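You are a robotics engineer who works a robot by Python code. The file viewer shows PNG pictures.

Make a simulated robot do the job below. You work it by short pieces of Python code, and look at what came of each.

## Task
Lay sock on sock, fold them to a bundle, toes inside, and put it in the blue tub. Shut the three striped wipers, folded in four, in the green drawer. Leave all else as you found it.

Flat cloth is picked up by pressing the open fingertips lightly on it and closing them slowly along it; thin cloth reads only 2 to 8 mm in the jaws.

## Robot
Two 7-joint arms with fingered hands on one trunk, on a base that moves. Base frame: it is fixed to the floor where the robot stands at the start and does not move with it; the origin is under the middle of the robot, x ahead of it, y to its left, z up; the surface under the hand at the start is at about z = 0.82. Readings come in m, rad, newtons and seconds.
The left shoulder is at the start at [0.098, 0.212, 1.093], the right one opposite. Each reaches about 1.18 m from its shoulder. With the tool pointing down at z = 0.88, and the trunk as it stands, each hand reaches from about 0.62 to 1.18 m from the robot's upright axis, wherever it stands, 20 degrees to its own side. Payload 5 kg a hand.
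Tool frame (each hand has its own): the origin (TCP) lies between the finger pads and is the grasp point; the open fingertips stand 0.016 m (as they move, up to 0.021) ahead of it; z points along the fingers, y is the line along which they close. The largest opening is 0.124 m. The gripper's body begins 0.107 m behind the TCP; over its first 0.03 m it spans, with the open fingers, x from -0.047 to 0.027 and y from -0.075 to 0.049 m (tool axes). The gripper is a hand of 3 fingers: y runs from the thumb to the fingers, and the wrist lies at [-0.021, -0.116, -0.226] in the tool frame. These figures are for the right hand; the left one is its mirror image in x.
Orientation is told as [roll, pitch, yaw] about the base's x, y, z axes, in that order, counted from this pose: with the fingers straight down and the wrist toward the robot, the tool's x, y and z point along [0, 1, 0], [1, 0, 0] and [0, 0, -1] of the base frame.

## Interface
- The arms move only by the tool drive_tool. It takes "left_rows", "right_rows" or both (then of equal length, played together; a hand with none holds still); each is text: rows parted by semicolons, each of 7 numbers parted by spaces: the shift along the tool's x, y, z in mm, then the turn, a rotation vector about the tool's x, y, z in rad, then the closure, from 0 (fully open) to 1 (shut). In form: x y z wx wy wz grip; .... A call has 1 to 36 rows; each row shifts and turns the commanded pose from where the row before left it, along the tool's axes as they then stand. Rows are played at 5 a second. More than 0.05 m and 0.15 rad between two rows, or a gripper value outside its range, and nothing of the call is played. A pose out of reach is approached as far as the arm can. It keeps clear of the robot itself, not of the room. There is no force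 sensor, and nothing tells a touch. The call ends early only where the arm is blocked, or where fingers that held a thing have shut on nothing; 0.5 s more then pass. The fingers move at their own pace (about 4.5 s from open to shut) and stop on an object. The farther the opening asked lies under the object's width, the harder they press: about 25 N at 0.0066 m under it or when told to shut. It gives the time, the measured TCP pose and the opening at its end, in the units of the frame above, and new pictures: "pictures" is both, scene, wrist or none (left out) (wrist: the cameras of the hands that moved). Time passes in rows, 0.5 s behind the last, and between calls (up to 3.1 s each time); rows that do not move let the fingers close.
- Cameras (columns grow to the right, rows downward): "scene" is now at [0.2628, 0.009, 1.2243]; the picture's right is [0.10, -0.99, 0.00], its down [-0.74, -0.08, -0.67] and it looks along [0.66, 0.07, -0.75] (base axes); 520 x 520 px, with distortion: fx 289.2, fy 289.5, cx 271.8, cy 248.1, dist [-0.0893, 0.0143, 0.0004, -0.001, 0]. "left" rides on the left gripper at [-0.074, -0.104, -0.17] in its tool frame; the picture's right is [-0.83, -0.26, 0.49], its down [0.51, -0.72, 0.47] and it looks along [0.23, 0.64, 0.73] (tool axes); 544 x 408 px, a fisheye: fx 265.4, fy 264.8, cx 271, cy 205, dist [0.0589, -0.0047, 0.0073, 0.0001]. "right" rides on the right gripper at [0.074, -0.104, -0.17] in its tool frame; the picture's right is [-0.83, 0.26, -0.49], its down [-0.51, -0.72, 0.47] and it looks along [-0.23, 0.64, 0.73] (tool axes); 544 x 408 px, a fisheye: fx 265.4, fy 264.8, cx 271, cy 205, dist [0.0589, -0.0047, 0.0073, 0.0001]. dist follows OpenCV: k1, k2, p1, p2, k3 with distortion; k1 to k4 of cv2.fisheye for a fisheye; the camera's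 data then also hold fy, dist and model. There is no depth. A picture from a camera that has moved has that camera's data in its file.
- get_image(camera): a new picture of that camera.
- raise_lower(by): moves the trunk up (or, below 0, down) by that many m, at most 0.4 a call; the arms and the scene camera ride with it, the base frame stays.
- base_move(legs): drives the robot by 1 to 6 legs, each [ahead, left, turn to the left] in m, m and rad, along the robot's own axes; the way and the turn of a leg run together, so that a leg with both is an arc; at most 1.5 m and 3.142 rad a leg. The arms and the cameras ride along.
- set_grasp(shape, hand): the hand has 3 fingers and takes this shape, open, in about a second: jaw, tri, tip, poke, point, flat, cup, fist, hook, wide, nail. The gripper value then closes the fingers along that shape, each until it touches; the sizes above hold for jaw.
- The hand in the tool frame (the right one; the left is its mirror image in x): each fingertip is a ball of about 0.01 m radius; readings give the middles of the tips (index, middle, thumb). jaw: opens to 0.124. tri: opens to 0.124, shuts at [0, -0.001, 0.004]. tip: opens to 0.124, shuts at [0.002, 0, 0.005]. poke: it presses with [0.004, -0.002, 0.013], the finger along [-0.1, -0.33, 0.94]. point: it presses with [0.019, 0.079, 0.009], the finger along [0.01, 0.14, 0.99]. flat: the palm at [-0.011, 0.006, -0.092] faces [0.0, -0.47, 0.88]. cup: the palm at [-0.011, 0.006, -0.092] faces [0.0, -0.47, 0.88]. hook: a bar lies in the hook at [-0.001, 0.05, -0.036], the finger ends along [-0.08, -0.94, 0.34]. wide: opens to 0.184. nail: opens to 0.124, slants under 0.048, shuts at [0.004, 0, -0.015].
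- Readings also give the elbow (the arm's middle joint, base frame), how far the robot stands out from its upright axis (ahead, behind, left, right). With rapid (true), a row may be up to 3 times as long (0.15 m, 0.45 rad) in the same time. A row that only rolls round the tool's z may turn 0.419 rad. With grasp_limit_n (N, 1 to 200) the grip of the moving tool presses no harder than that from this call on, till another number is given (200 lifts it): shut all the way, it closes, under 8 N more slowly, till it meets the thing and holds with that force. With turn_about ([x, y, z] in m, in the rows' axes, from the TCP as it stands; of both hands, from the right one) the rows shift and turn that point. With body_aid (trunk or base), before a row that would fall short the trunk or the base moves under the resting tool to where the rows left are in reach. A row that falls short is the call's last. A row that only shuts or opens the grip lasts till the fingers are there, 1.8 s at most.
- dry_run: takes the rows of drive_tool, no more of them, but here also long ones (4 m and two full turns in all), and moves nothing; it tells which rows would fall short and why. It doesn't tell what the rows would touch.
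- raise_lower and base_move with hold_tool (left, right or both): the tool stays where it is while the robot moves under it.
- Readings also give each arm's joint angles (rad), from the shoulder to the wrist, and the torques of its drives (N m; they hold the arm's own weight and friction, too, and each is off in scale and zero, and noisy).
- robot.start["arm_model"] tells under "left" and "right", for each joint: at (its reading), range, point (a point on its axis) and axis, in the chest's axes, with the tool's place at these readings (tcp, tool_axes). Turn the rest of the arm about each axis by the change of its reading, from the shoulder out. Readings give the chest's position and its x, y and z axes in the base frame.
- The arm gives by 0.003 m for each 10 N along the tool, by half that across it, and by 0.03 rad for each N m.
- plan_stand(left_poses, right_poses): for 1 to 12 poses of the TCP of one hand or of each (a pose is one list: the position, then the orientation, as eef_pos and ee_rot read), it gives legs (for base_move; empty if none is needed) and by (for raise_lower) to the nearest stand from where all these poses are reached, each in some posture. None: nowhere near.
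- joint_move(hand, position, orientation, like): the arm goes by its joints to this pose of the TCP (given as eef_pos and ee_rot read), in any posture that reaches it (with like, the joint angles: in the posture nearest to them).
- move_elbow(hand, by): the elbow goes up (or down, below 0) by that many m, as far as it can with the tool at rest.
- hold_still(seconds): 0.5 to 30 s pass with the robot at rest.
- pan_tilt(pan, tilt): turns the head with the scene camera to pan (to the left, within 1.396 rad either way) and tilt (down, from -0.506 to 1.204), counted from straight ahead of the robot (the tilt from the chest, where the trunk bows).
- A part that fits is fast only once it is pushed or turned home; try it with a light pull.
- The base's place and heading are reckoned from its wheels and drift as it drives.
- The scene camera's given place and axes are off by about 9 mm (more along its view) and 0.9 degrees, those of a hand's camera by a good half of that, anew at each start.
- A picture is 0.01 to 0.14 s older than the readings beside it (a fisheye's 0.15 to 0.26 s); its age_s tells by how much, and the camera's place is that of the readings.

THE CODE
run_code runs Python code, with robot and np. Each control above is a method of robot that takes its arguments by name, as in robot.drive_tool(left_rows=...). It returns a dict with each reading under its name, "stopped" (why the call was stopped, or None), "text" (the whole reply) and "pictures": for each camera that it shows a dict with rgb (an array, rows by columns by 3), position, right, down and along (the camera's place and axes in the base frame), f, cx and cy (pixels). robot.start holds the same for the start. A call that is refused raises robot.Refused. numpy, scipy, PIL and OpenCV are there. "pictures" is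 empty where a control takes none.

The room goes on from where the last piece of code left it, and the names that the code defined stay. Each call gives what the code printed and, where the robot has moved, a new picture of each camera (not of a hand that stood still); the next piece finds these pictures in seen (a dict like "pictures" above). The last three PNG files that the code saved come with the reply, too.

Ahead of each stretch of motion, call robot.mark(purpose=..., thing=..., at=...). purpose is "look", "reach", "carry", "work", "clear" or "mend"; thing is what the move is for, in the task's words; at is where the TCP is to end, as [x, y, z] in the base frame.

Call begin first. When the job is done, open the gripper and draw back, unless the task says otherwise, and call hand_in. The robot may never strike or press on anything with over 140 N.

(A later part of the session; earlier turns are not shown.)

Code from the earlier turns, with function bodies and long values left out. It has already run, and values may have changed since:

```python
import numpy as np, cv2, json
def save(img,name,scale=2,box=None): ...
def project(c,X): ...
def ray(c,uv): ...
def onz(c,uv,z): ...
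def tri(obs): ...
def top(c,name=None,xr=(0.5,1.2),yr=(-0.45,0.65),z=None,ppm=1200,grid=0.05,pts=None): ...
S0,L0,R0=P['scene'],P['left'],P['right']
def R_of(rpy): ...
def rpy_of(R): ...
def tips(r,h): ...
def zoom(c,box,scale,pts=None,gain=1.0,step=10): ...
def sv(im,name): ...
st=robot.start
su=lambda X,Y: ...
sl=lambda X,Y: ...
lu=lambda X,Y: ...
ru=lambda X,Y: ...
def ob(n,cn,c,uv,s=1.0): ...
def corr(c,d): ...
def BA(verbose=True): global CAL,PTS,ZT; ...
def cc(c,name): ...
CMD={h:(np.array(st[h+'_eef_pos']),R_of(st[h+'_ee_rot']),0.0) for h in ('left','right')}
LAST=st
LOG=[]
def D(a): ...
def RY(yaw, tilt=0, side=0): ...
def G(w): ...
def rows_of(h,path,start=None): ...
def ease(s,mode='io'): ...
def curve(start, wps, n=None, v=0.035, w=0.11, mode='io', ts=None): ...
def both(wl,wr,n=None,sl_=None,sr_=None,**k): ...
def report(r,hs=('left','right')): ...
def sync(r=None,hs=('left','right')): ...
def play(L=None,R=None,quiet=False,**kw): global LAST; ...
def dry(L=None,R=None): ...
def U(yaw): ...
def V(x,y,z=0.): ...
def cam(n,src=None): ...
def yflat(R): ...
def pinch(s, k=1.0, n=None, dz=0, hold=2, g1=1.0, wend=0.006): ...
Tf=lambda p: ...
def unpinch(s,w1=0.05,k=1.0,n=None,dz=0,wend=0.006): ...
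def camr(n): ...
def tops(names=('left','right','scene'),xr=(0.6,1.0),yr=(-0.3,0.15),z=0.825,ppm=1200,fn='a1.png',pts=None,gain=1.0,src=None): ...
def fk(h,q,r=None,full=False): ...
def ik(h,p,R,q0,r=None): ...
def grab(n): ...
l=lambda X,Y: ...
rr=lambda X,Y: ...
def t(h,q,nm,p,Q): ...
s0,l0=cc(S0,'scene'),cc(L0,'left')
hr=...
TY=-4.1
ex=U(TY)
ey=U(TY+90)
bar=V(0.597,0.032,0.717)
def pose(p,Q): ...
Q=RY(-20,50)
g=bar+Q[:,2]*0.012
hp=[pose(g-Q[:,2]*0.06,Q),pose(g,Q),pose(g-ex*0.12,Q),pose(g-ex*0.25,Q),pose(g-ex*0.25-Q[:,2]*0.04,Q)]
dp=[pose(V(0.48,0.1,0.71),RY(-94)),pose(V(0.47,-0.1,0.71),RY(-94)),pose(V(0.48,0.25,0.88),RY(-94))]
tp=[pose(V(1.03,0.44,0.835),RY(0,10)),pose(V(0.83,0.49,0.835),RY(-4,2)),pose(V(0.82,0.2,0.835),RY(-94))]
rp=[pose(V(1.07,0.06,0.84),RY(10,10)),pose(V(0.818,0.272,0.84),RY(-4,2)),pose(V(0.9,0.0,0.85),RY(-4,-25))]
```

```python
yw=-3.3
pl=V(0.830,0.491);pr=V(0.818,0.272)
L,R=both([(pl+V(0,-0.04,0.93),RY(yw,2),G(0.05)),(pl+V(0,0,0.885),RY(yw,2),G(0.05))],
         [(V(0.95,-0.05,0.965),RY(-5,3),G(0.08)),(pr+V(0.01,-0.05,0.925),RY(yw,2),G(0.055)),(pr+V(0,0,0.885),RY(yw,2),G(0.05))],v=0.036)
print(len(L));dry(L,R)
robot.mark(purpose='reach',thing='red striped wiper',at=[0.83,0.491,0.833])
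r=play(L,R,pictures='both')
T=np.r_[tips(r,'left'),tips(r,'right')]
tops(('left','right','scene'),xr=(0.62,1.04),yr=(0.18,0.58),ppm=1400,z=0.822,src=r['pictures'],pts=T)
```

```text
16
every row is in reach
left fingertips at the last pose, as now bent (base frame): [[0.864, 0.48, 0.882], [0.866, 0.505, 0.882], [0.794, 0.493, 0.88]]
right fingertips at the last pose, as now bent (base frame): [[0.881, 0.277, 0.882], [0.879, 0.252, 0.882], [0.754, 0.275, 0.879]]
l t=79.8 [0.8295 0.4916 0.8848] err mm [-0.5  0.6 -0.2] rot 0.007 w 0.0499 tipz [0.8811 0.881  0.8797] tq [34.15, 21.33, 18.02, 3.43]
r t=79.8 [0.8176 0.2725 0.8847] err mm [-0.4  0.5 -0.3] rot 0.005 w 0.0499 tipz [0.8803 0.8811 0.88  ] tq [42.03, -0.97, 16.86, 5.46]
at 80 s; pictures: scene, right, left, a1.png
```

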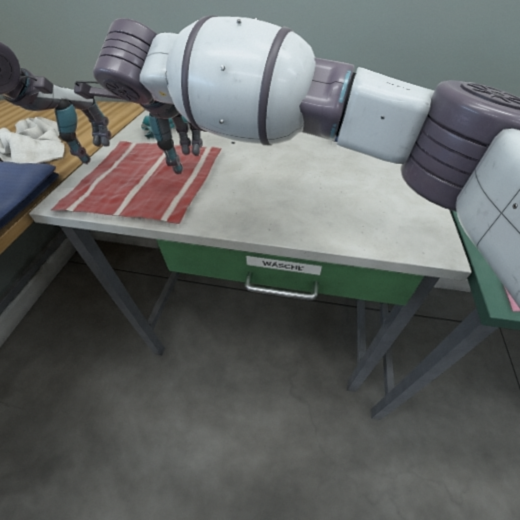

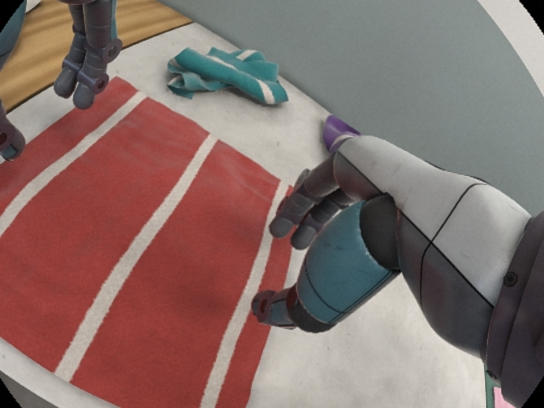

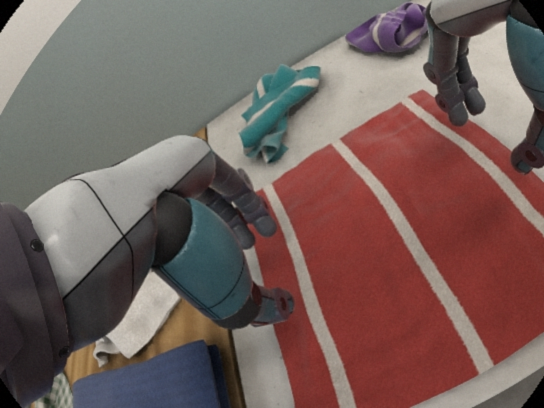

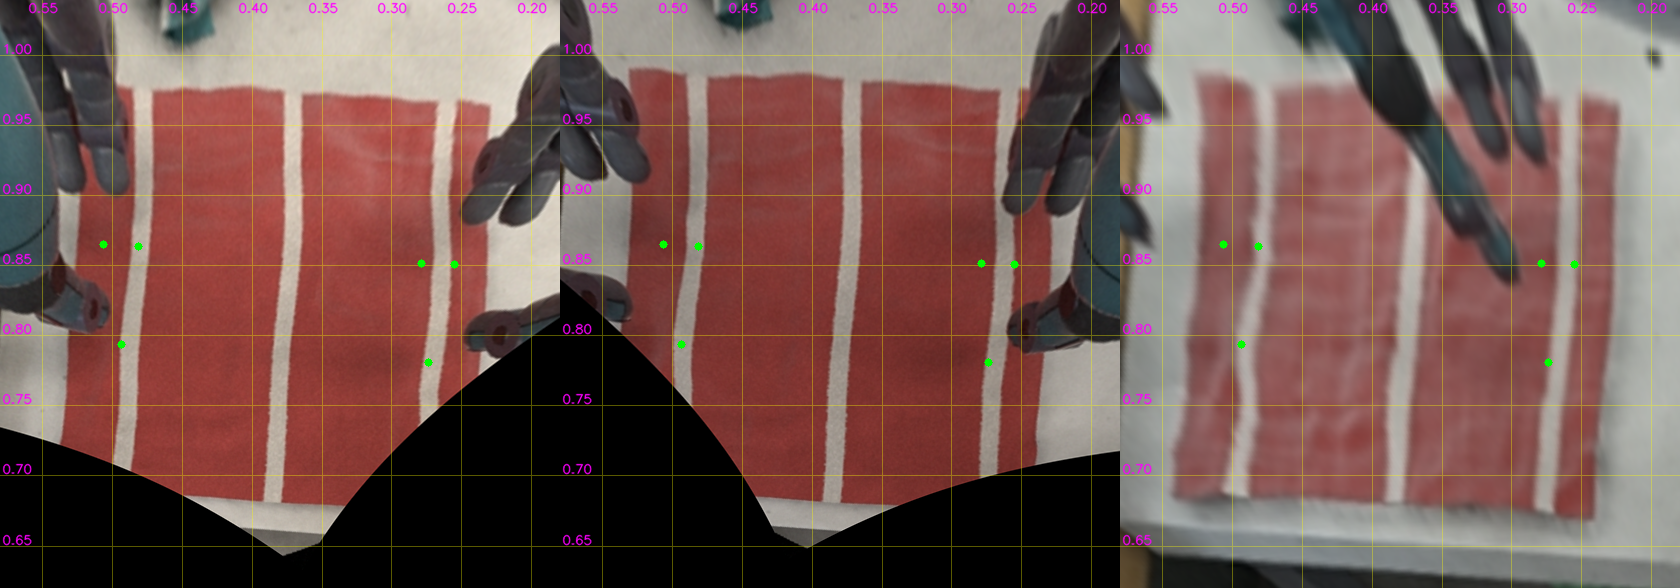

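```python
pl=V(0.836,0.490);pr=V(0.825,0.274)
L,R=both([(pl+V(0,0,0.85),None,None),(pl+V(0,0,0.833),None,None)],[(pr+V(0,0,0.855),None,None),(pr+V(0,0,0.838),None,None)],n=5)
r=play(L,R)
```

```text
l t=81.1 [0.8351 0.49   0.8336] err mm [-0.9  0.   0.6] rot 0.006 w 0.0499 tipz [0.8299 0.8298 0.8285] tq [35.27, 23.16, 17.89, 3.44]
r t=81.1 [0.8241 0.2739 0.8405] err mm [-0.9 -0.1  2.5] rot 0.004 w 0.0496 tipz [0.8361 0.8368 0.8358] tq [39.93, -1.9, 14.92, 5.71]
at 81 s; pictures: scene, right, left
```

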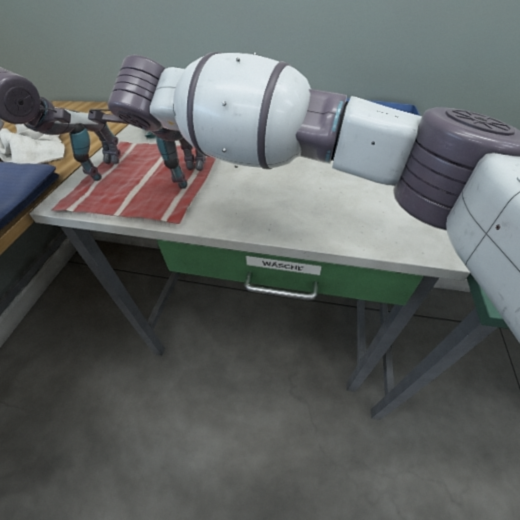

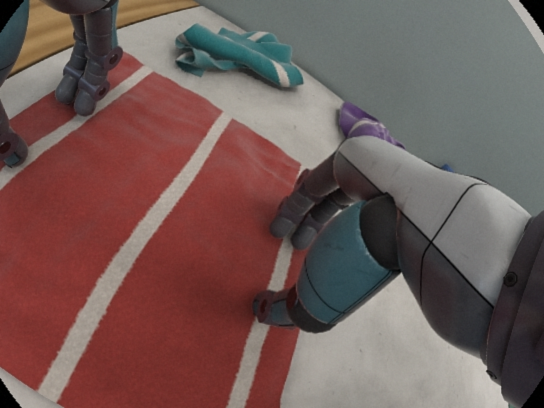

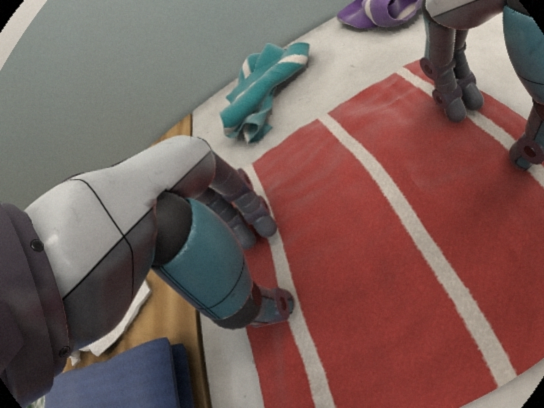

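```python
KEEP={'t81':dict(seen)}
l0_=(CMD['left'][0]+V(0,0,-0.002),CMD['left'][1],CMD['left'][2])
L=[l0_]+pinch(l0_,0,n=11,dz=-0.0005);R=[CMD['right']]+pinch(CMD['right'],0,n=11,dz=-0.0005)
r=play(L,R)
assert min(r['left_gripper_width'],r['right_gripper_width'])>0.0005
robot.mark(purpose='work',thing='red striped wiper: fold in half',at=[0.85,0.34,0.85])
dl=V(-0.125,-0.14)
L,R=both([(pl+V(-0.005,-0.005,0.90),None,None),(pl+dl*0.6+V(0,0,0.975),None,None),(pl+dl+V(0,0,0.987),None,None)],
         [(pr+V(-0.005,-0.005,0.907),None,None),(pr+dl*0.6+V(0,0,0.982),None,None),(pr+dl+V(0,0,0.994),None,None)],n=12)
dry(L,R)
r=play(L,R,pictures='both')
sv(zoom(camr('scene'),(40,60,300,280),5),'a1.png')
```

```text
l t=88.8 [0.8354 0.4908 0.8314] err mm [-0.6  0.8  0.9] rot 0.006 w 0.0012 tipz [0.8266 0.8279 0.8292] tq [34.05, 22.87, 17.87, 2.93]
r t=88.8 [0.8244 0.2736 0.8388] err mm [-0.6 -0.4  1.3] rot 0.005 w 0.0 tipz [0.834  0.8338 0.8357] tq [41.27, -2.48, 14.74, 5.7]
Traceback (most recent call last):
  File "code43", line 6, in <module>
    assert min(r['left_gripper_width'],r['right_gripper_width'])>0.0005
           ^^^^^^^^^^^^^^^^^^^^^^^^^^^^^^^^^^^^^^^^^^^^^^^^^^^^^^^^^^^^
AssertionError
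at 89 s; pictures: scene, right, left
```

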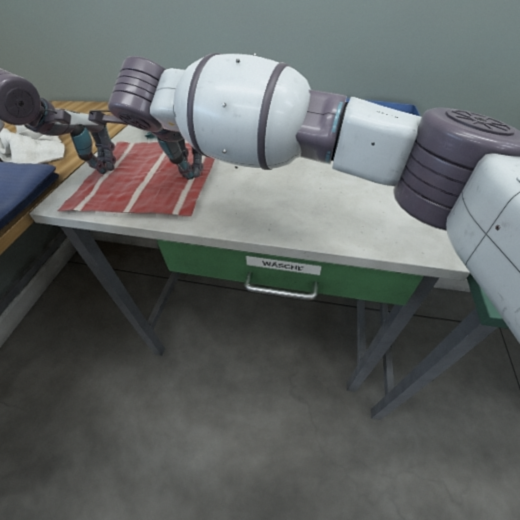

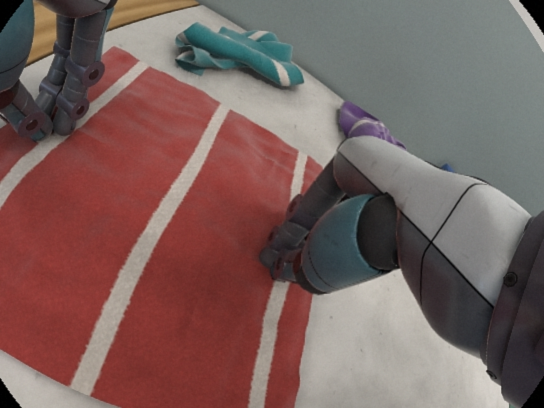

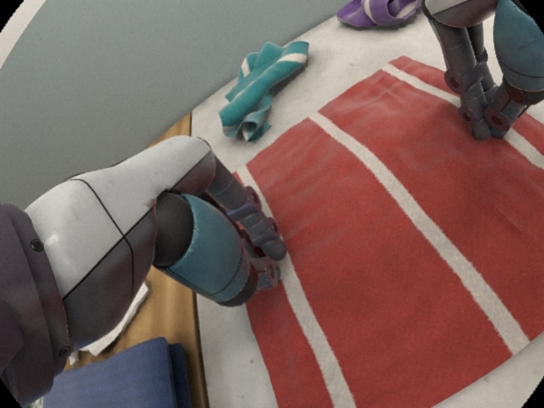

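```python
T=np.r_[tips(LAST,'left'),tips(LAST,'right')]
tops(('left','right','scene'),xr=(0.62,1.04),yr=(0.18,0.58),ppm=1400,z=0.822,pts=T)
for h in ('left','right'):
    rows=sorted([(r_[h+'_gripper_width'],r_['time'],np.array(r_[h+'_fingertips'])) for r_ in [st]+LOG],key=lambda a:a[0])
    seenw=set()
    for w,t_,f in rows:
        key=tuple(f.ravel())
        if key in seenw: continue
        seenw.add(key);print(h[0],w,round(t_),'y',f[:,1],'z',f[:,2])
```

```text
l 0.0012 89 y [ 0.0083  0.0069 -0.0075] z [0.0051 0.0037 0.002 ]
l 0.0032 40 y [ 0.0126  0.0081 -0.0079] z [0.0064 0.0033 0.0013]
l 0.0046 12 y [ 0.0088  0.01   -0.0035] z [0.0032 0.0028 0.0005]
l 0.0046 36 y [ 0.0142  0.0082 -0.0079] z [0.0053 0.0038 0.0013]
l 0.0046 38 y [ 0.0126  0.0094 -0.0079] z [0.0064 0.0022 0.0013]
l 0.0049 10 y [ 0.01    0.01   -0.0035] z [0.004  0.0028 0.0005]
l 0.0464 45 y [ 0.0336  0.0341 -0.0355] z [0.0048 0.005  0.0037]
l 0.0478 18 y [ 0.0353  0.0358 -0.0356] z [0.0051 0.005  0.0032]
l 0.0493 52 y [ 0.0336  0.0341 -0.0359] z [0.0048 0.005  0.0039]
l 0.0499 54 y [ 0.0352  0.0348 -0.0359] z [0.0049 0.0049 0.0039]
l 0.0505 4 y [ 0.035   0.0351 -0.0357] z [0.0058 0.0055 0.0028]
l 0.051 19 y [ 0.0356  0.0358 -0.0365] z [0.005  0.005  0.0043]
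l 0.0545 20 y [ 0.0364  0.037  -0.0399] z [0.0051 0.0054 0.0032]
l 0.0548 32 y [ 0.0364  0.037  -0.0383] z [0.0051 0.0054 0.003 ]
l 0.1238 0 y [ 0.0706  0.0729 -0.0718] z [0.0042 0.0059 0.0028]
r 0.0 89 y [ 0.0033  0.0059 -0.0023] z [0.0049 0.0053 0.003 ]
r 0.0017 15 y [ 0.0089  0.0052 -0.0001] z [0.0042 0.0013 0.0009]
r 0.002 12 y [ 0.011   0.0052 -0.0001] z [0.0042 0.0013 0.0009]
r 0.0035 26 y [ 0.0119  0.0096 -0.0081] z [0.0058 0.0037 0.0025]
r 0.0038 10 y [ 0.0083  0.0063 -0.0005] z [ 0.0042  0.0029 -0.0007]
r 0.0084 24 y [ 0.0129  0.0111 -0.008 ] z [0.0034 0.0029 0.0009]
r 0.0226 63 y [ 0.0218  0.0205 -0.0198] z [0.0046 0.0054 0.0032]
r 0.0345 60 y [ 0.0258  0.0256 -0.0218] z [0.0042 0.0041 0.0018]
r 0.0487 4 y [ 0.0349  0.0343 -0.036 ] z [0.0057 0.0054 0.0033]
r 0.0493 6 y [ 0.0349  0.034  -0.036 ] z [0.0057 0.005  0.0033]
r 0.0496 81 y [ 0.0336  0.0344 -0.0364] z [0.0056 0.0049 0.0034]
r 0.0513 19 y [ 0.0358  0.0347 -0.0362] z [0.005  0.0051 0.0027]
r 0.0519 20 y [ 0.0358  0.0347 -0.0362] z [0.0048 0.0051 0.0027]
r 0.0528 18 y [ 0.0364  0.0347 -0.0421] z [0.0049 0.0051 0.0038]
r 0.0594 30 y [ 0.0403  0.042  -0.0425] z [0.0051 0.0053 0.0031]
r 0.1076 76 y [ 0.0628  0.0619 -0.0639] z [0.005  0.0054 0.0041]
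r 0.1105 32 y [ 0.0647  0.0642 -0.0657] z [0.005  0.0055 0.004 ]
r 0.123 54 y [ 0.0691  0.0712 -0.0728] z [0.0042 0.0053 0.0014]
r 0.123 55 y [ 0.0687  0.0712 -0.0728] z [0.0044 0.0053 0.0014]
r 0.1238 0 y [ 0.071   0.0721 -0.0714] z [0.0038 0.0059 0.0014]
at 89 s; pictures: a1.png
```

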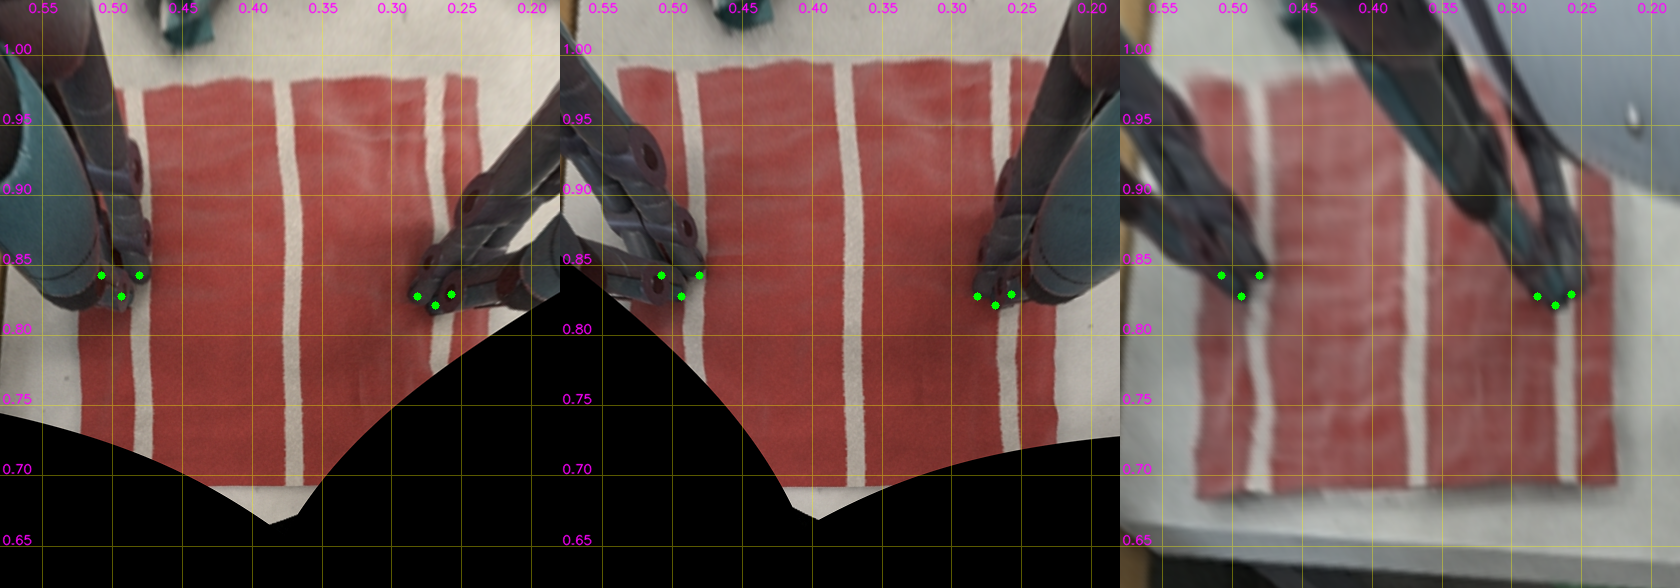

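```python
yw=2.3
pl=V(0.837,0.487);pr=V(0.846,0.273)
robot.mark(purpose='mend',thing='red striped wiper',at=[0.837,0.487,0.83])
def regrip(h,p,Q,z,w=0.055,up=0.014,n=13):
    s=CMD[h]
    a=curve(s,[(s[0]+V(0,0,up),None,s[2])],n=2,mode='lin')
    a+=curve(a[-1],[(V(p[0],p[1],z+up+0.004),Q,G(w))],n=n-3,mode='lin')
    a+=curve(a[-1],[(V(p[0],p[1],z),Q,G(w))],n=3,mode='lin')
    return a
L=regrip('left',pl,RY(yw,0.5),0.8265);R=regrip('right',pr,RY(yw,0.3),0.8335)
r0=play(L[:12],R[:12]);r=play(L[12:],R[12:])
for h in ('left','right'):
    print(np.array(r[h+'_joint torques'])-np.array(r0[h+'_joint torques']),r[h+'_ee_rot'],r0[h+'_ee_rot'],np.array(r[h+'_fingertips'])[:,2],np.array(r0[h+'_fingertips'])[:,2])
```

```text
l t=92.0 [0.8359 0.4875 0.8449] err mm [-1.1  0.5  0.4] rot 0.003 w 0.0452 tipz [0.8405 0.8399 0.8402] tq [35.73, 22.28, 18.17, 3.41]
r t=92.0 [0.8452 0.2731 0.8517] err mm [-0.8  0.1  0.2] rot 0.005 w 0.036 tipz [0.847  0.8472 0.8471] tq [43.24, -1.86, 15.77, 6.03]
l t=93.1 [0.8355 0.4875 0.8296] err mm [-1.5  0.5  3.1] rot 0.003 w 0.0522 tipz [0.8252 0.8256 0.8246] tq [32.34, 21.03, 15.12, 2.79]
r t=93.1 [0.845  0.2729 0.8391] err mm [-1.  -0.1  5.6] rot 0.003 w 0.0542 tipz [0.8345 0.8349 0.8351] tq [36.59, -2.05, 11.53, 5.57]
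[-3.39 -1.25 -3.05 -0.62  0.19 -0.31  0.05] [0.0, -0.009, 0.037] [0.0, -0.01, 0.037] [0.0047 0.0043 0.0047] [0.0047 0.0053 0.0044]
[-6.65 -0.19 -4.24 -0.46  1.08  0.41 -0.15] [-0.002, -0.007, 0.038] [-0.003, -0.008, 0.038] [0.0048 0.0045 0.0037] [0.0049 0.0048 0.0044]
at 93 s; pictures: scene, right, left
```

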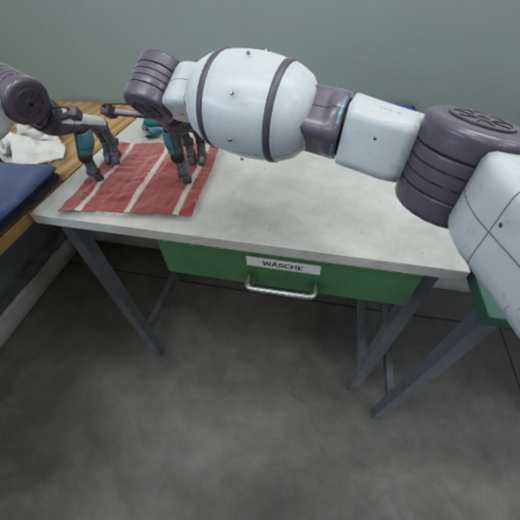

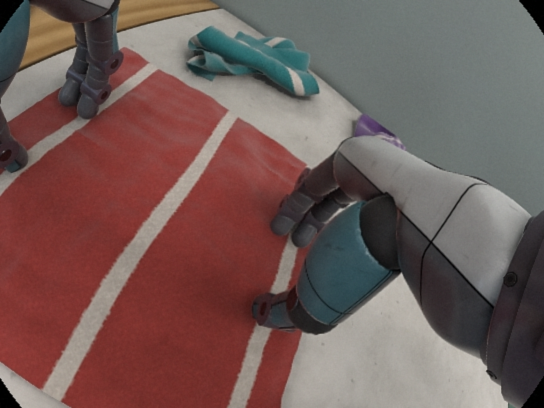

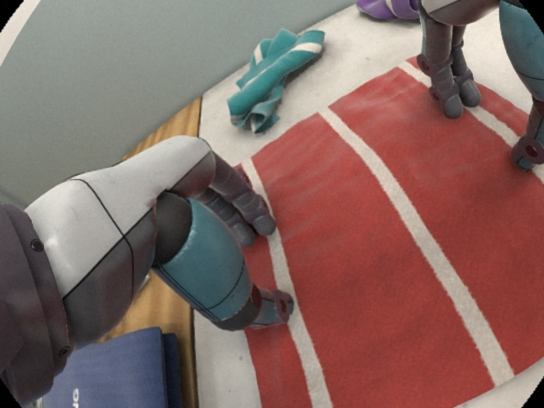

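```python
l0_=(CMD['left'][0]+V(0,0,-0.0025),CMD['left'][1],CMD['left'][2])
L=[l0_]+pinch(l0_,0,n=5,g1=G(0.035),hold=0);R=[CMD['right']]+pinch(CMD['right'],0,n=5,g1=G(0.035),hold=0)
r=play(L,R)
print(r['left_fingertips'],r['right_fingertips'])
```

```text
l t=97.2 [0.8359 0.487  0.829 ] err mm [-1.1  0.   5. ] rot 0.005 w 0.0209 tipz [0.8252 0.8251 0.8268] tq [29.64, 21.44, 13.79, 2.59]
r t=97.2 [0.8459 0.2728 0.839 ] err mm [-0.1 -0.2  5.5] rot 0.005 w 0.0371 tipz [0.8341 0.8343 0.8362] tq [36.78, -2.93, 11.6, 5.57]
[[-0.0079, 0.018, 0.004], [0.0147, 0.0203, 0.0041], [-0.0018, -0.016, 0.002]] [[0.0081, 0.0282, 0.0052], [-0.0164, 0.0282, 0.0049], [-0.0006, -0.0282, 0.0025]]
at 97 s; pictures: scene, right, left
```

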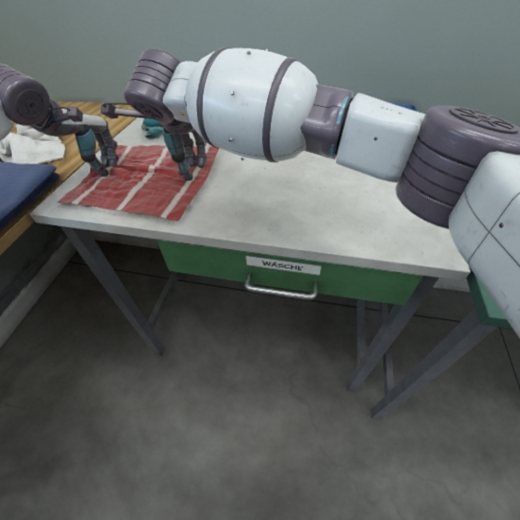

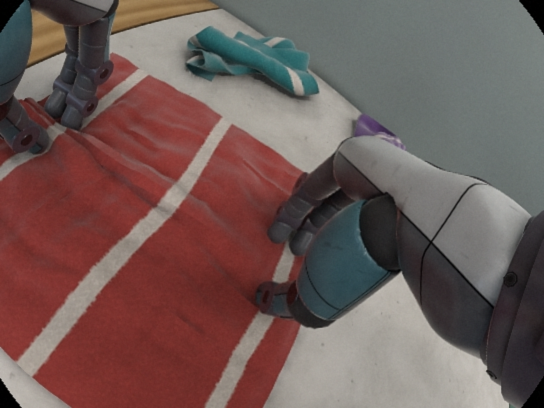

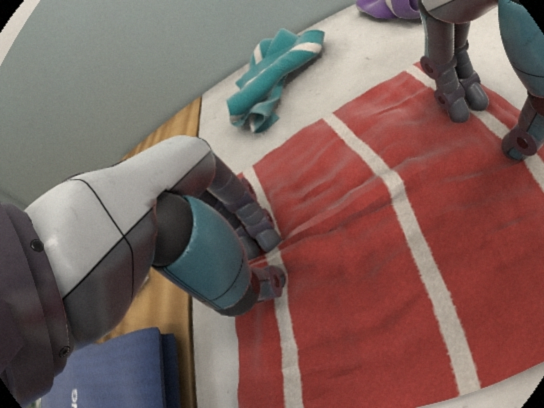

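```python
T=np.r_[tips(LAST,'left'),tips(LAST,'right')]
tops(('left','right','scene'),xr=(0.62,1.04),yr=(0.18,0.58),ppm=1400,z=0.822,pts=T)
sv(np.hstack([zoom(cam('right'),(0,70,140,220),5,gain=1.3),zoom(cam('left'),(400,50,544,200),5,gain=1.3)]),'a2.png')
```

```text
at 97 s; pictures: a1.png, a2.png
```

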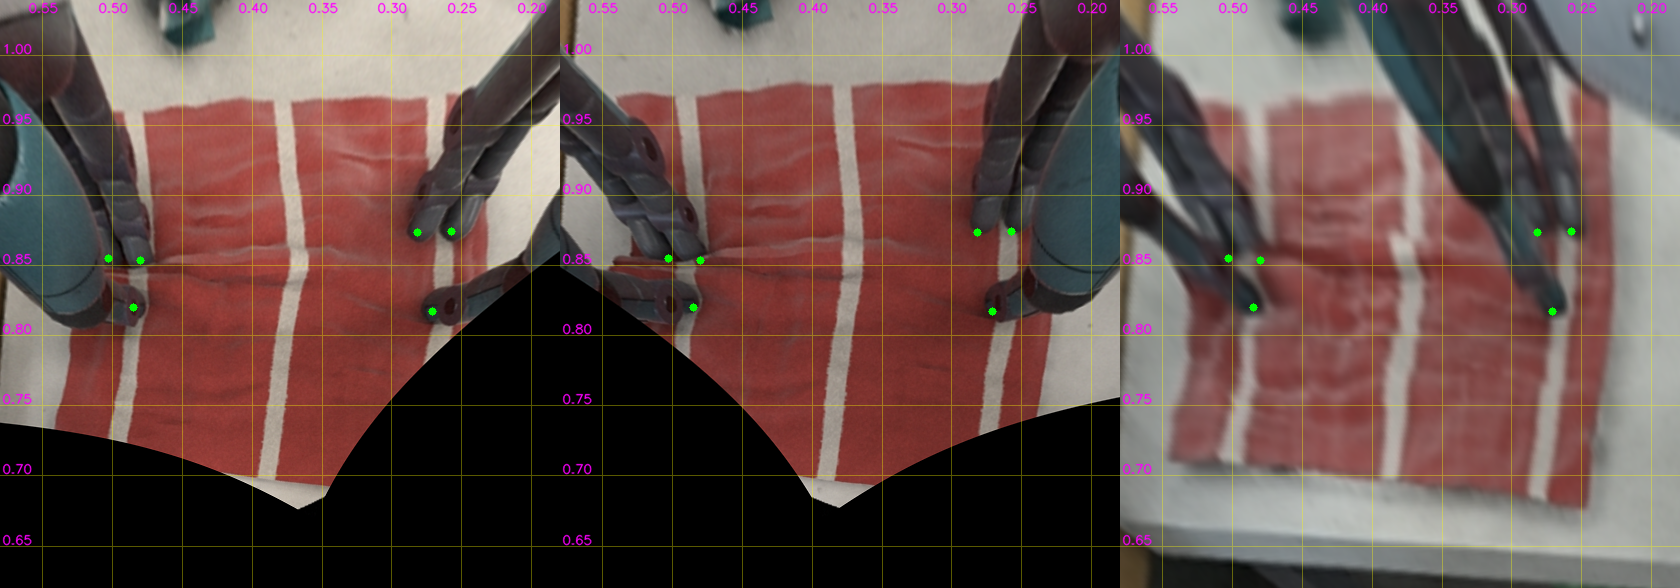

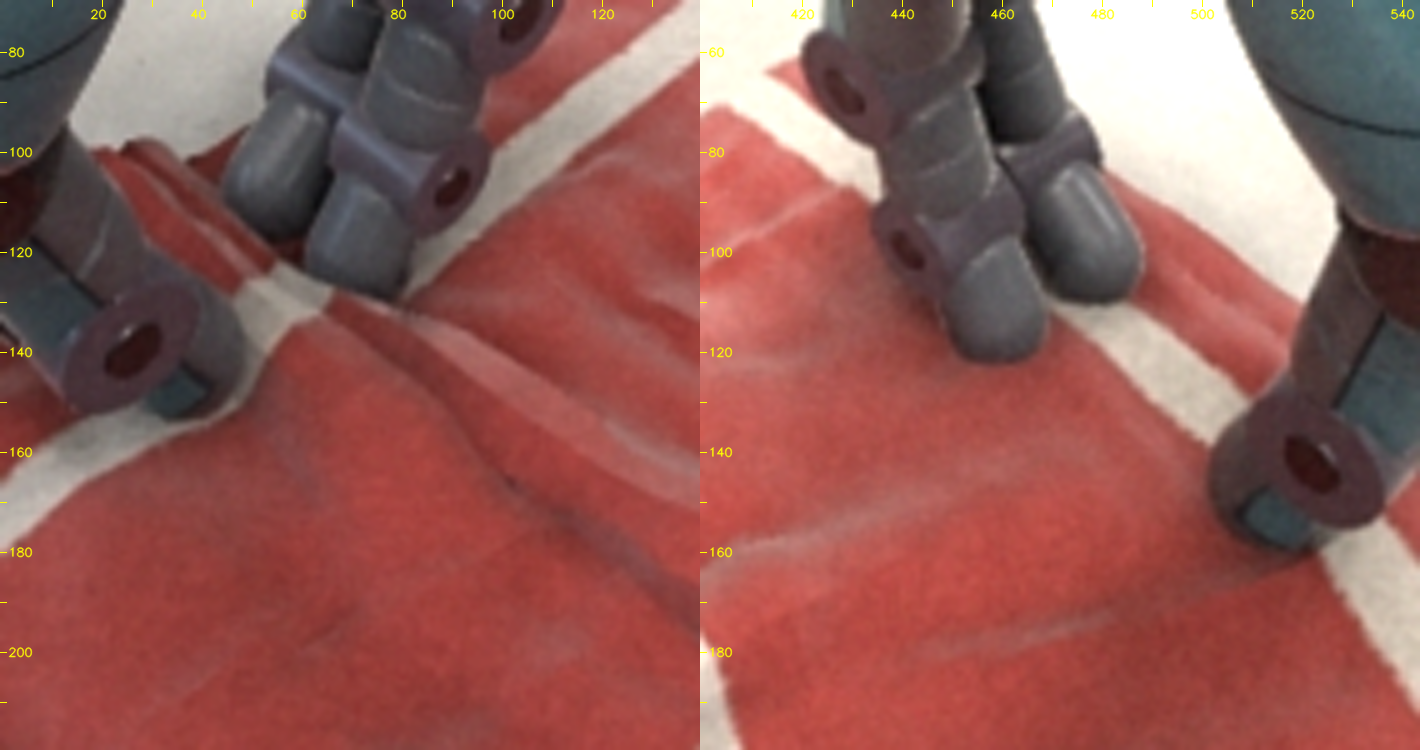

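```python
pr=V(0.831,0.274)
R=regrip('right',pr,RY(0,1.3),0.832,w=0.056,up=0.016,n=8)
L=pinch(CMD['left'],0,n=7,hold=2,dz=0.0)
print(len(L),len(R))
L=L[:len(R)]+[L[-1]]*(len(R)-len(L))
r=play(L,R)
print(r['left_fingertips'],r['right_fingertips'])
R=pinch(CMD['right'],0,n=5,g1=G(0.036),hold=0)
r=play(R=R,pictures='both');print(r['right_fingertips'])
T=np.r_[tips(LAST,'left'),tips(LAST,'right')]
src=dict(r['pictures']);src['left']=robot.get_image(camera='left')['pictures']['left']
tops(('left','right','scene'),xr=(0.62,1.04),yr=(0.18,0.58),ppm=1400,z=0.822,pts=T,src=src)
```

```text
9 10
l t=99.7 [0.8355 0.4864 0.8286] err mm [-1.5 -0.6  4.6] rot 0.008 w 0.0064 tipz [0.8245 0.8264 0.8275] tq [30.34, 23.9, 15.0, 2.6]
r t=99.7 [0.8296 0.2737 0.8388] err mm [-1.4 -0.3  6.8] rot 0.010 w 0.056 tipz [0.8343 0.8335 0.8356] tq [35.96, -2.6, 11.66, 5.31]
[[-0.0074, 0.0122, 0.0043], [0.0153, 0.0083, 0.0023], [-0.001, -0.007, 0.001]] [[0.009, 0.0368, 0.0051], [-0.0157, 0.0384, 0.0058], [0.0006, -0.0382, 0.0027]]
r t=101.5 [0.8309 0.2737 0.8391] err mm [-0.1 -0.3  7.1] rot 0.007 w 0.0345 tipz [0.8348 0.8347 0.8355] tq [33.94, -3.82, 10.88, 6.2]
[[0.0087, 0.0277, 0.0049], [-0.0161, 0.028, 0.0049], [0.0003, -0.0261, 0.0031]]
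at 102 s; pictures: scene, right, left, a1.png
```

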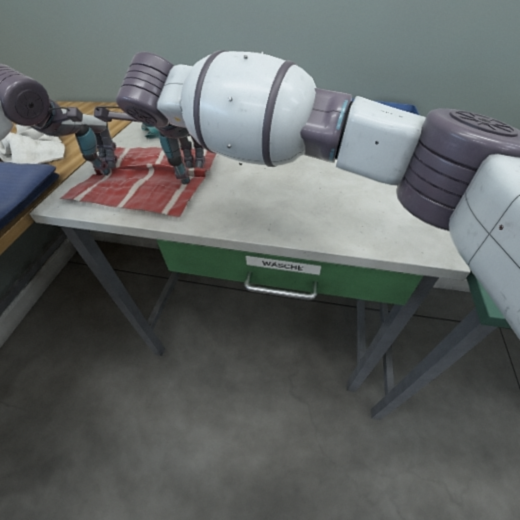

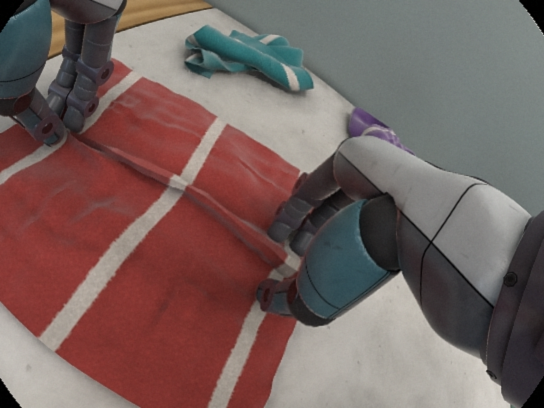

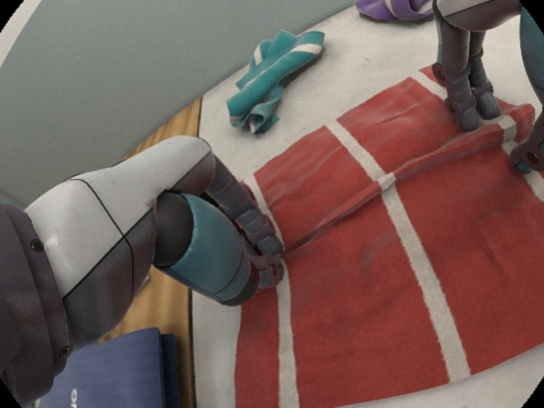

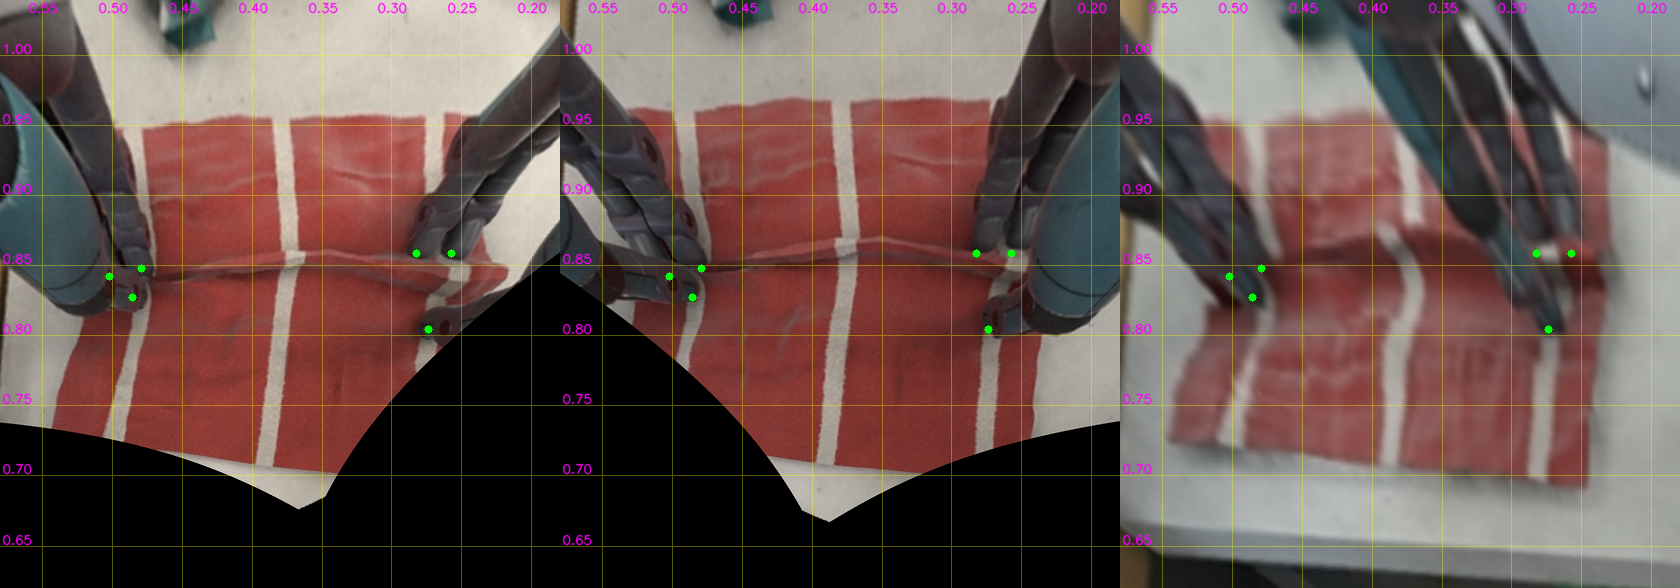

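```python
R=pinch(CMD['right'],0,n=7,hold=2,dz=0.001)
r=play(R=R)
assert r['right_gripper_width']>0.001
robot.mark(purpose='work',thing='red striped wiper: fold in half',at=[0.87,0.35,0.85])
pl=V(0.837,0.487);pr=V(0.831,0.274)
# hang the wiper square to the table, a little nearer and to the right
ql_=V(0.708,0.345);qr_=ql_-ey*0.214
L,R=both([(pl+V(-0.005,-0.005,0.895),None,None),(pl*0.4+ql_*0.6+V(0,0,0.968),RY(-2,0),None),(ql_+V(0,0,0.982),RY(TY,0),None)],
         [(pr+V(-0.005,-0.005,0.904),None,None),(pr*0.4+qr_*0.6+V(0,0,0.977),RY(-2,0),None),(qr_+V(0,0,0.991),RY(TY,0),None)],n=12)
dry(L,R)
r=play(L,R,pictures='both')
sv(zoom(camr('scene'),(40,60,300,280),5),'a1.png')
```

```text
r t=104.5 [0.83   0.2741 0.8376] err mm [-1.   0.1  4.6] rot 0.008 w 0.0081 tipz [0.8338 0.8344 0.8364] tq [37.18, -1.47, 13.06, 5.85]
every row is in reach
left fingertips at the last pose, as now bent (base frame): [[0.719, 0.338, 0.977], [0.715, 0.36, 0.98], [0.699, 0.345, 0.98]]
right fingertips at the last pose, as now bent (base frame): [[0.704, 0.138, 0.987], [0.702, 0.115, 0.988], [0.685, 0.133, 0.99]]
l t=107.3 [0.707  0.3453 0.9826] err mm [-1.   0.3  0.6] rot 0.002 w 0.0043 tipz [0.9773 0.9805 0.9803] tq [30.77, 13.4, 16.42, 0.28]
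r t=107.3 [0.6918 0.1308 0.9909] err mm [-0.9 -0.7 -0.1] rot 0.006 w 0.0064 tipz [0.9868 0.9881 0.9899] tq [37.89, -0.23, 17.02, 1.51]
at 107 s; pictures: scene, right, left, a1.png
```

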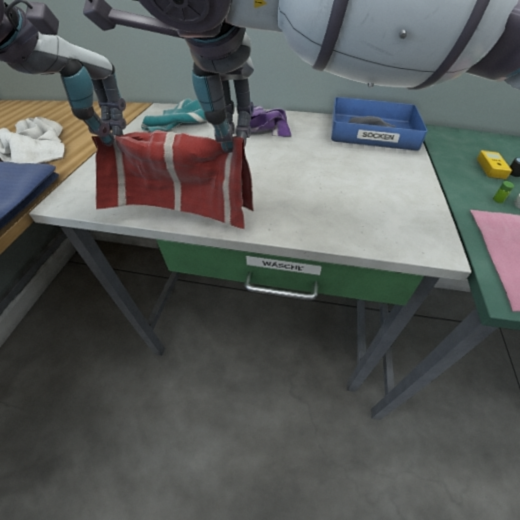

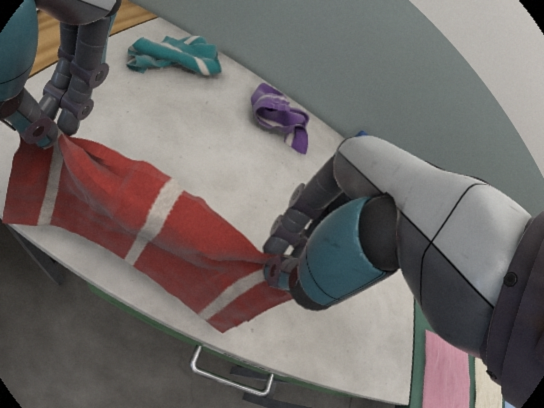

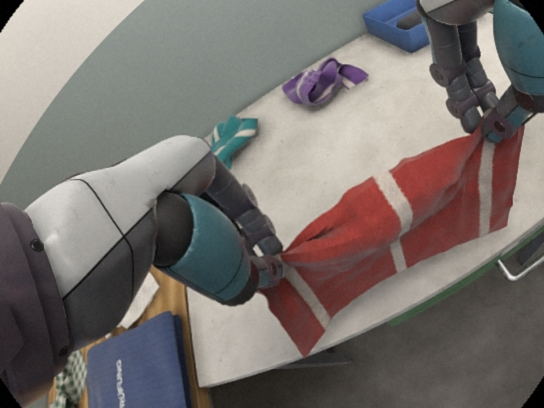

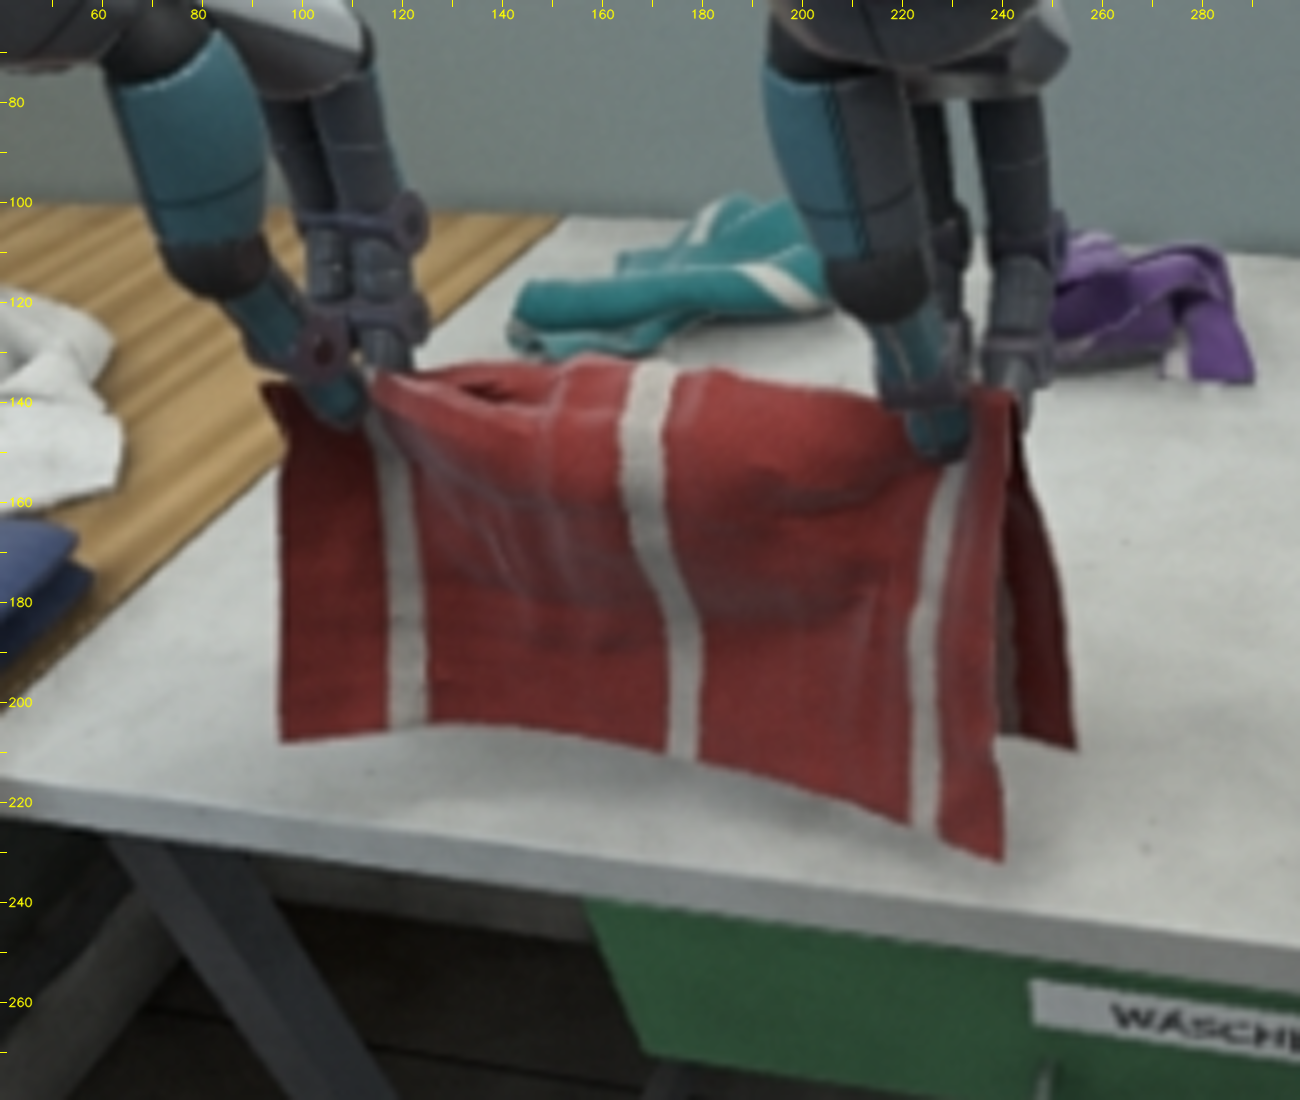

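```python
def laypath(s,d,yaw,zo,T=-28,dist=0.172,z1=0.838,sgn=1):
    p=s[0].copy();p[2]=0
    prof=[(0.006,0.955,0),(0.045,0.926,0.25),(0.105,0.888,0.65),(dist-0.015,0.852,0.95),(dist,z1,1)]
    return [(p+d*a+V(0,0,z+zo),RY(yaw,T*k),None) for a,z,k in prof]
def letgo(s,w=0.04,dp=V(0,0,0.010),n=8):
    p,Q,g=s
    return [(p+dp*i/n,Q,g+(G(w)-g)*i/n) for i in range(1,n+1)]
L,R=both(laypath(CMD['left'],ex,TY,0),laypath(CMD['right'],ex,TY,0.009),n=15)
dry(L,R)
r=play(L,R)
robot.mark(purpose='clear',thing='red striped wiper',at=[0.9,0.34,0.92])
L=letgo(CMD['left'],dp=ex*0.004+V(0,0,0.010));R=letgo(CMD['right'],dp=ex*0.004+V(0,0,0.010))
L2,R2=both([(L[-1][0]+ex*0.012+V(0,0,0.035),None,G(0.05)),(L[-1][0]+ex*0.0+V(0,0.01,0.09),RY(TY,-10),G(0.055))],[(R[-1][0]+ex*0.012+V(0,0,0.035),None,G(0.05)),(R[-1][0]+ex*0.0+V(0,-0.03,0.09),RY(TY,-10),G(0.055))],sl_=L[-1],sr_=R[-1],n=6)
r=play(L+L2,R+R2,pictures='both')
tops(('left','right','scene'),xr=(0.62,1.0),yr=(0.03,0.43),ppm=1400,z=0.826,src=r['pictures'])
```

```text
every row is in reach
left fingertips at the last pose, as now bent (base frame): [[0.887, 0.326, 0.828], [0.885, 0.348, 0.833], [0.872, 0.333, 0.84]]
right fingertips at the last pose, as now bent (base frame): [[0.872, 0.126, 0.838], [0.868, 0.103, 0.842], [0.857, 0.12, 0.849]]
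l t=112.9 [0.8792 0.3334 0.8381] err mm [-0.4  0.7  0.1] rot 0.002 w 0.0043 tipz [0.8277 0.8327 0.8394] tq [49.46, 7.45, 15.19, 3.85]
r t=112.9 [0.8641 0.118  0.847 ] err mm [-0.2 -1.3  0. ] rot 0.004 w 0.0061 tipz [0.8373 0.8413 0.8488] tq [47.59, -0.8, 14.19, 5.36]
l t=116.3 [0.8831 0.343  0.9367] err mm [-0.4  0.6 -1.3] rot 0.003 w 0.0522 tipz [0.9256 0.9252 0.9389] tq [45.89, 8.21, 16.86, 4.04]
r t=116.3 [0.8686 0.0893 0.9462] err mm [ 0.4  0.3 -0.8] rot 0.004 w 0.0539 tipz [0.935  0.9351 0.9494] tq [45.57, 0.23, 16.78, 3.64]
at 116 s; pictures: scene, right, left, a1.png
```

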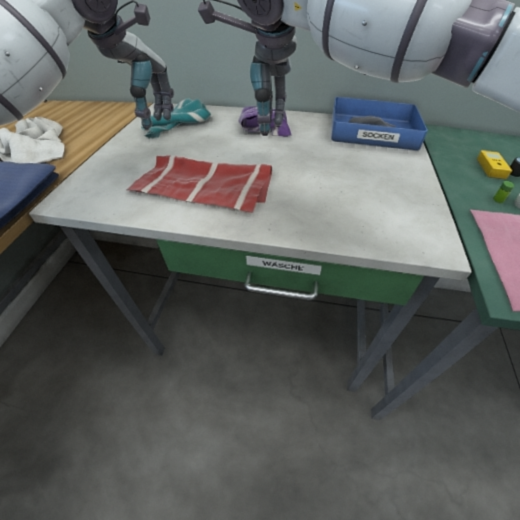

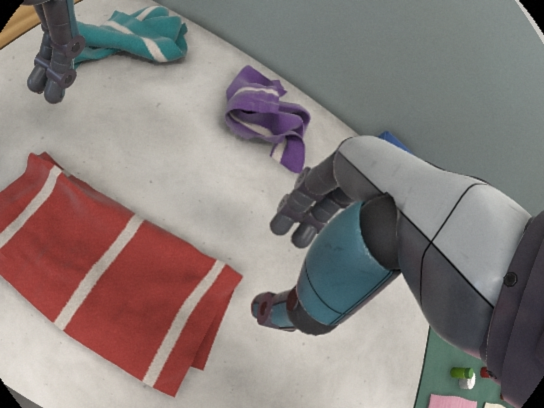

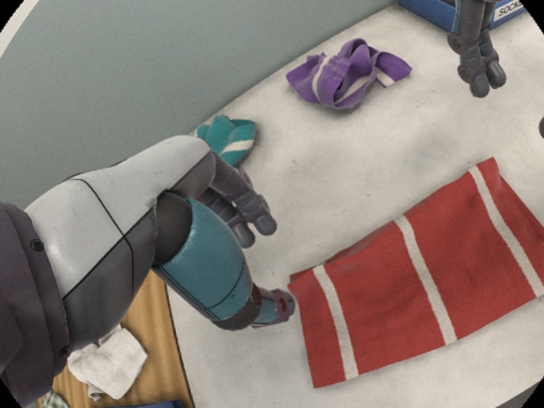

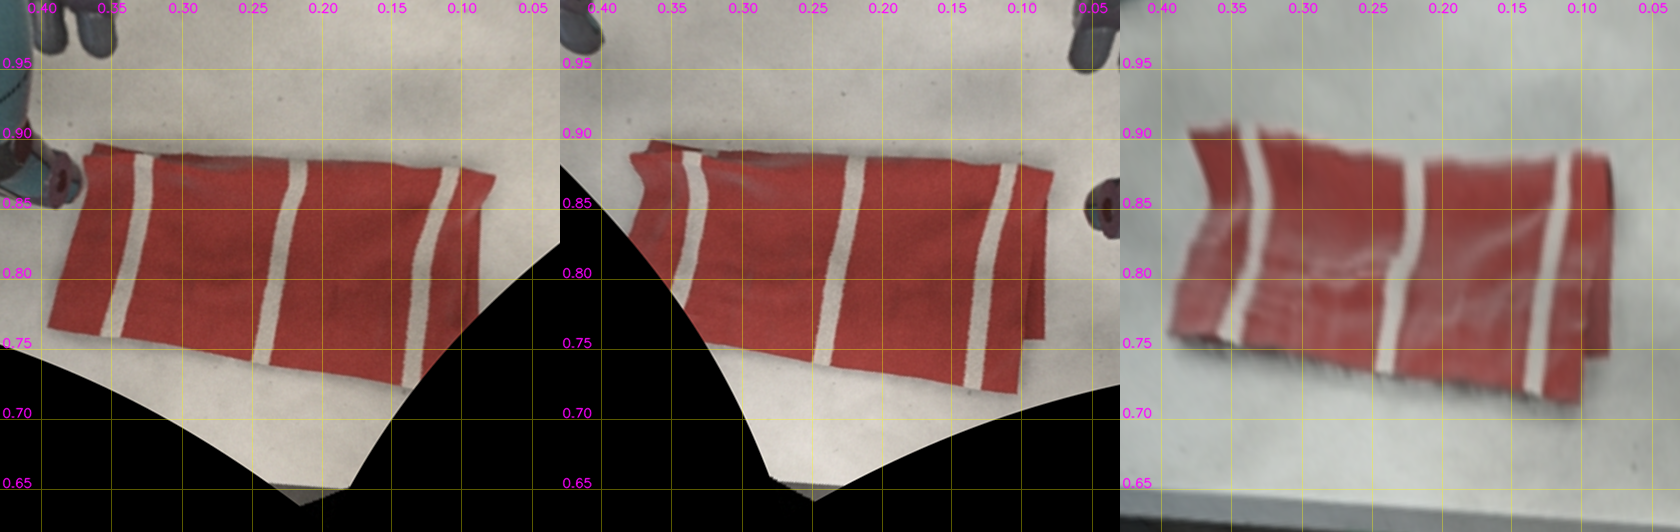

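```python
KEEP['t116']=dict(seen)
sv(np.hstack([zoom(cam('left'),(270,230,430,400),5,gain=1.3),zoom(cam('right'),(0,130,160,300),5,gain=1.3)]),'a2.png')
sv(zoom(cam('scene'),(115,140,290,225),8,gain=1.2),'a1.png')
```

```text
at 116 s; pictures: a2.png, a1.png
```

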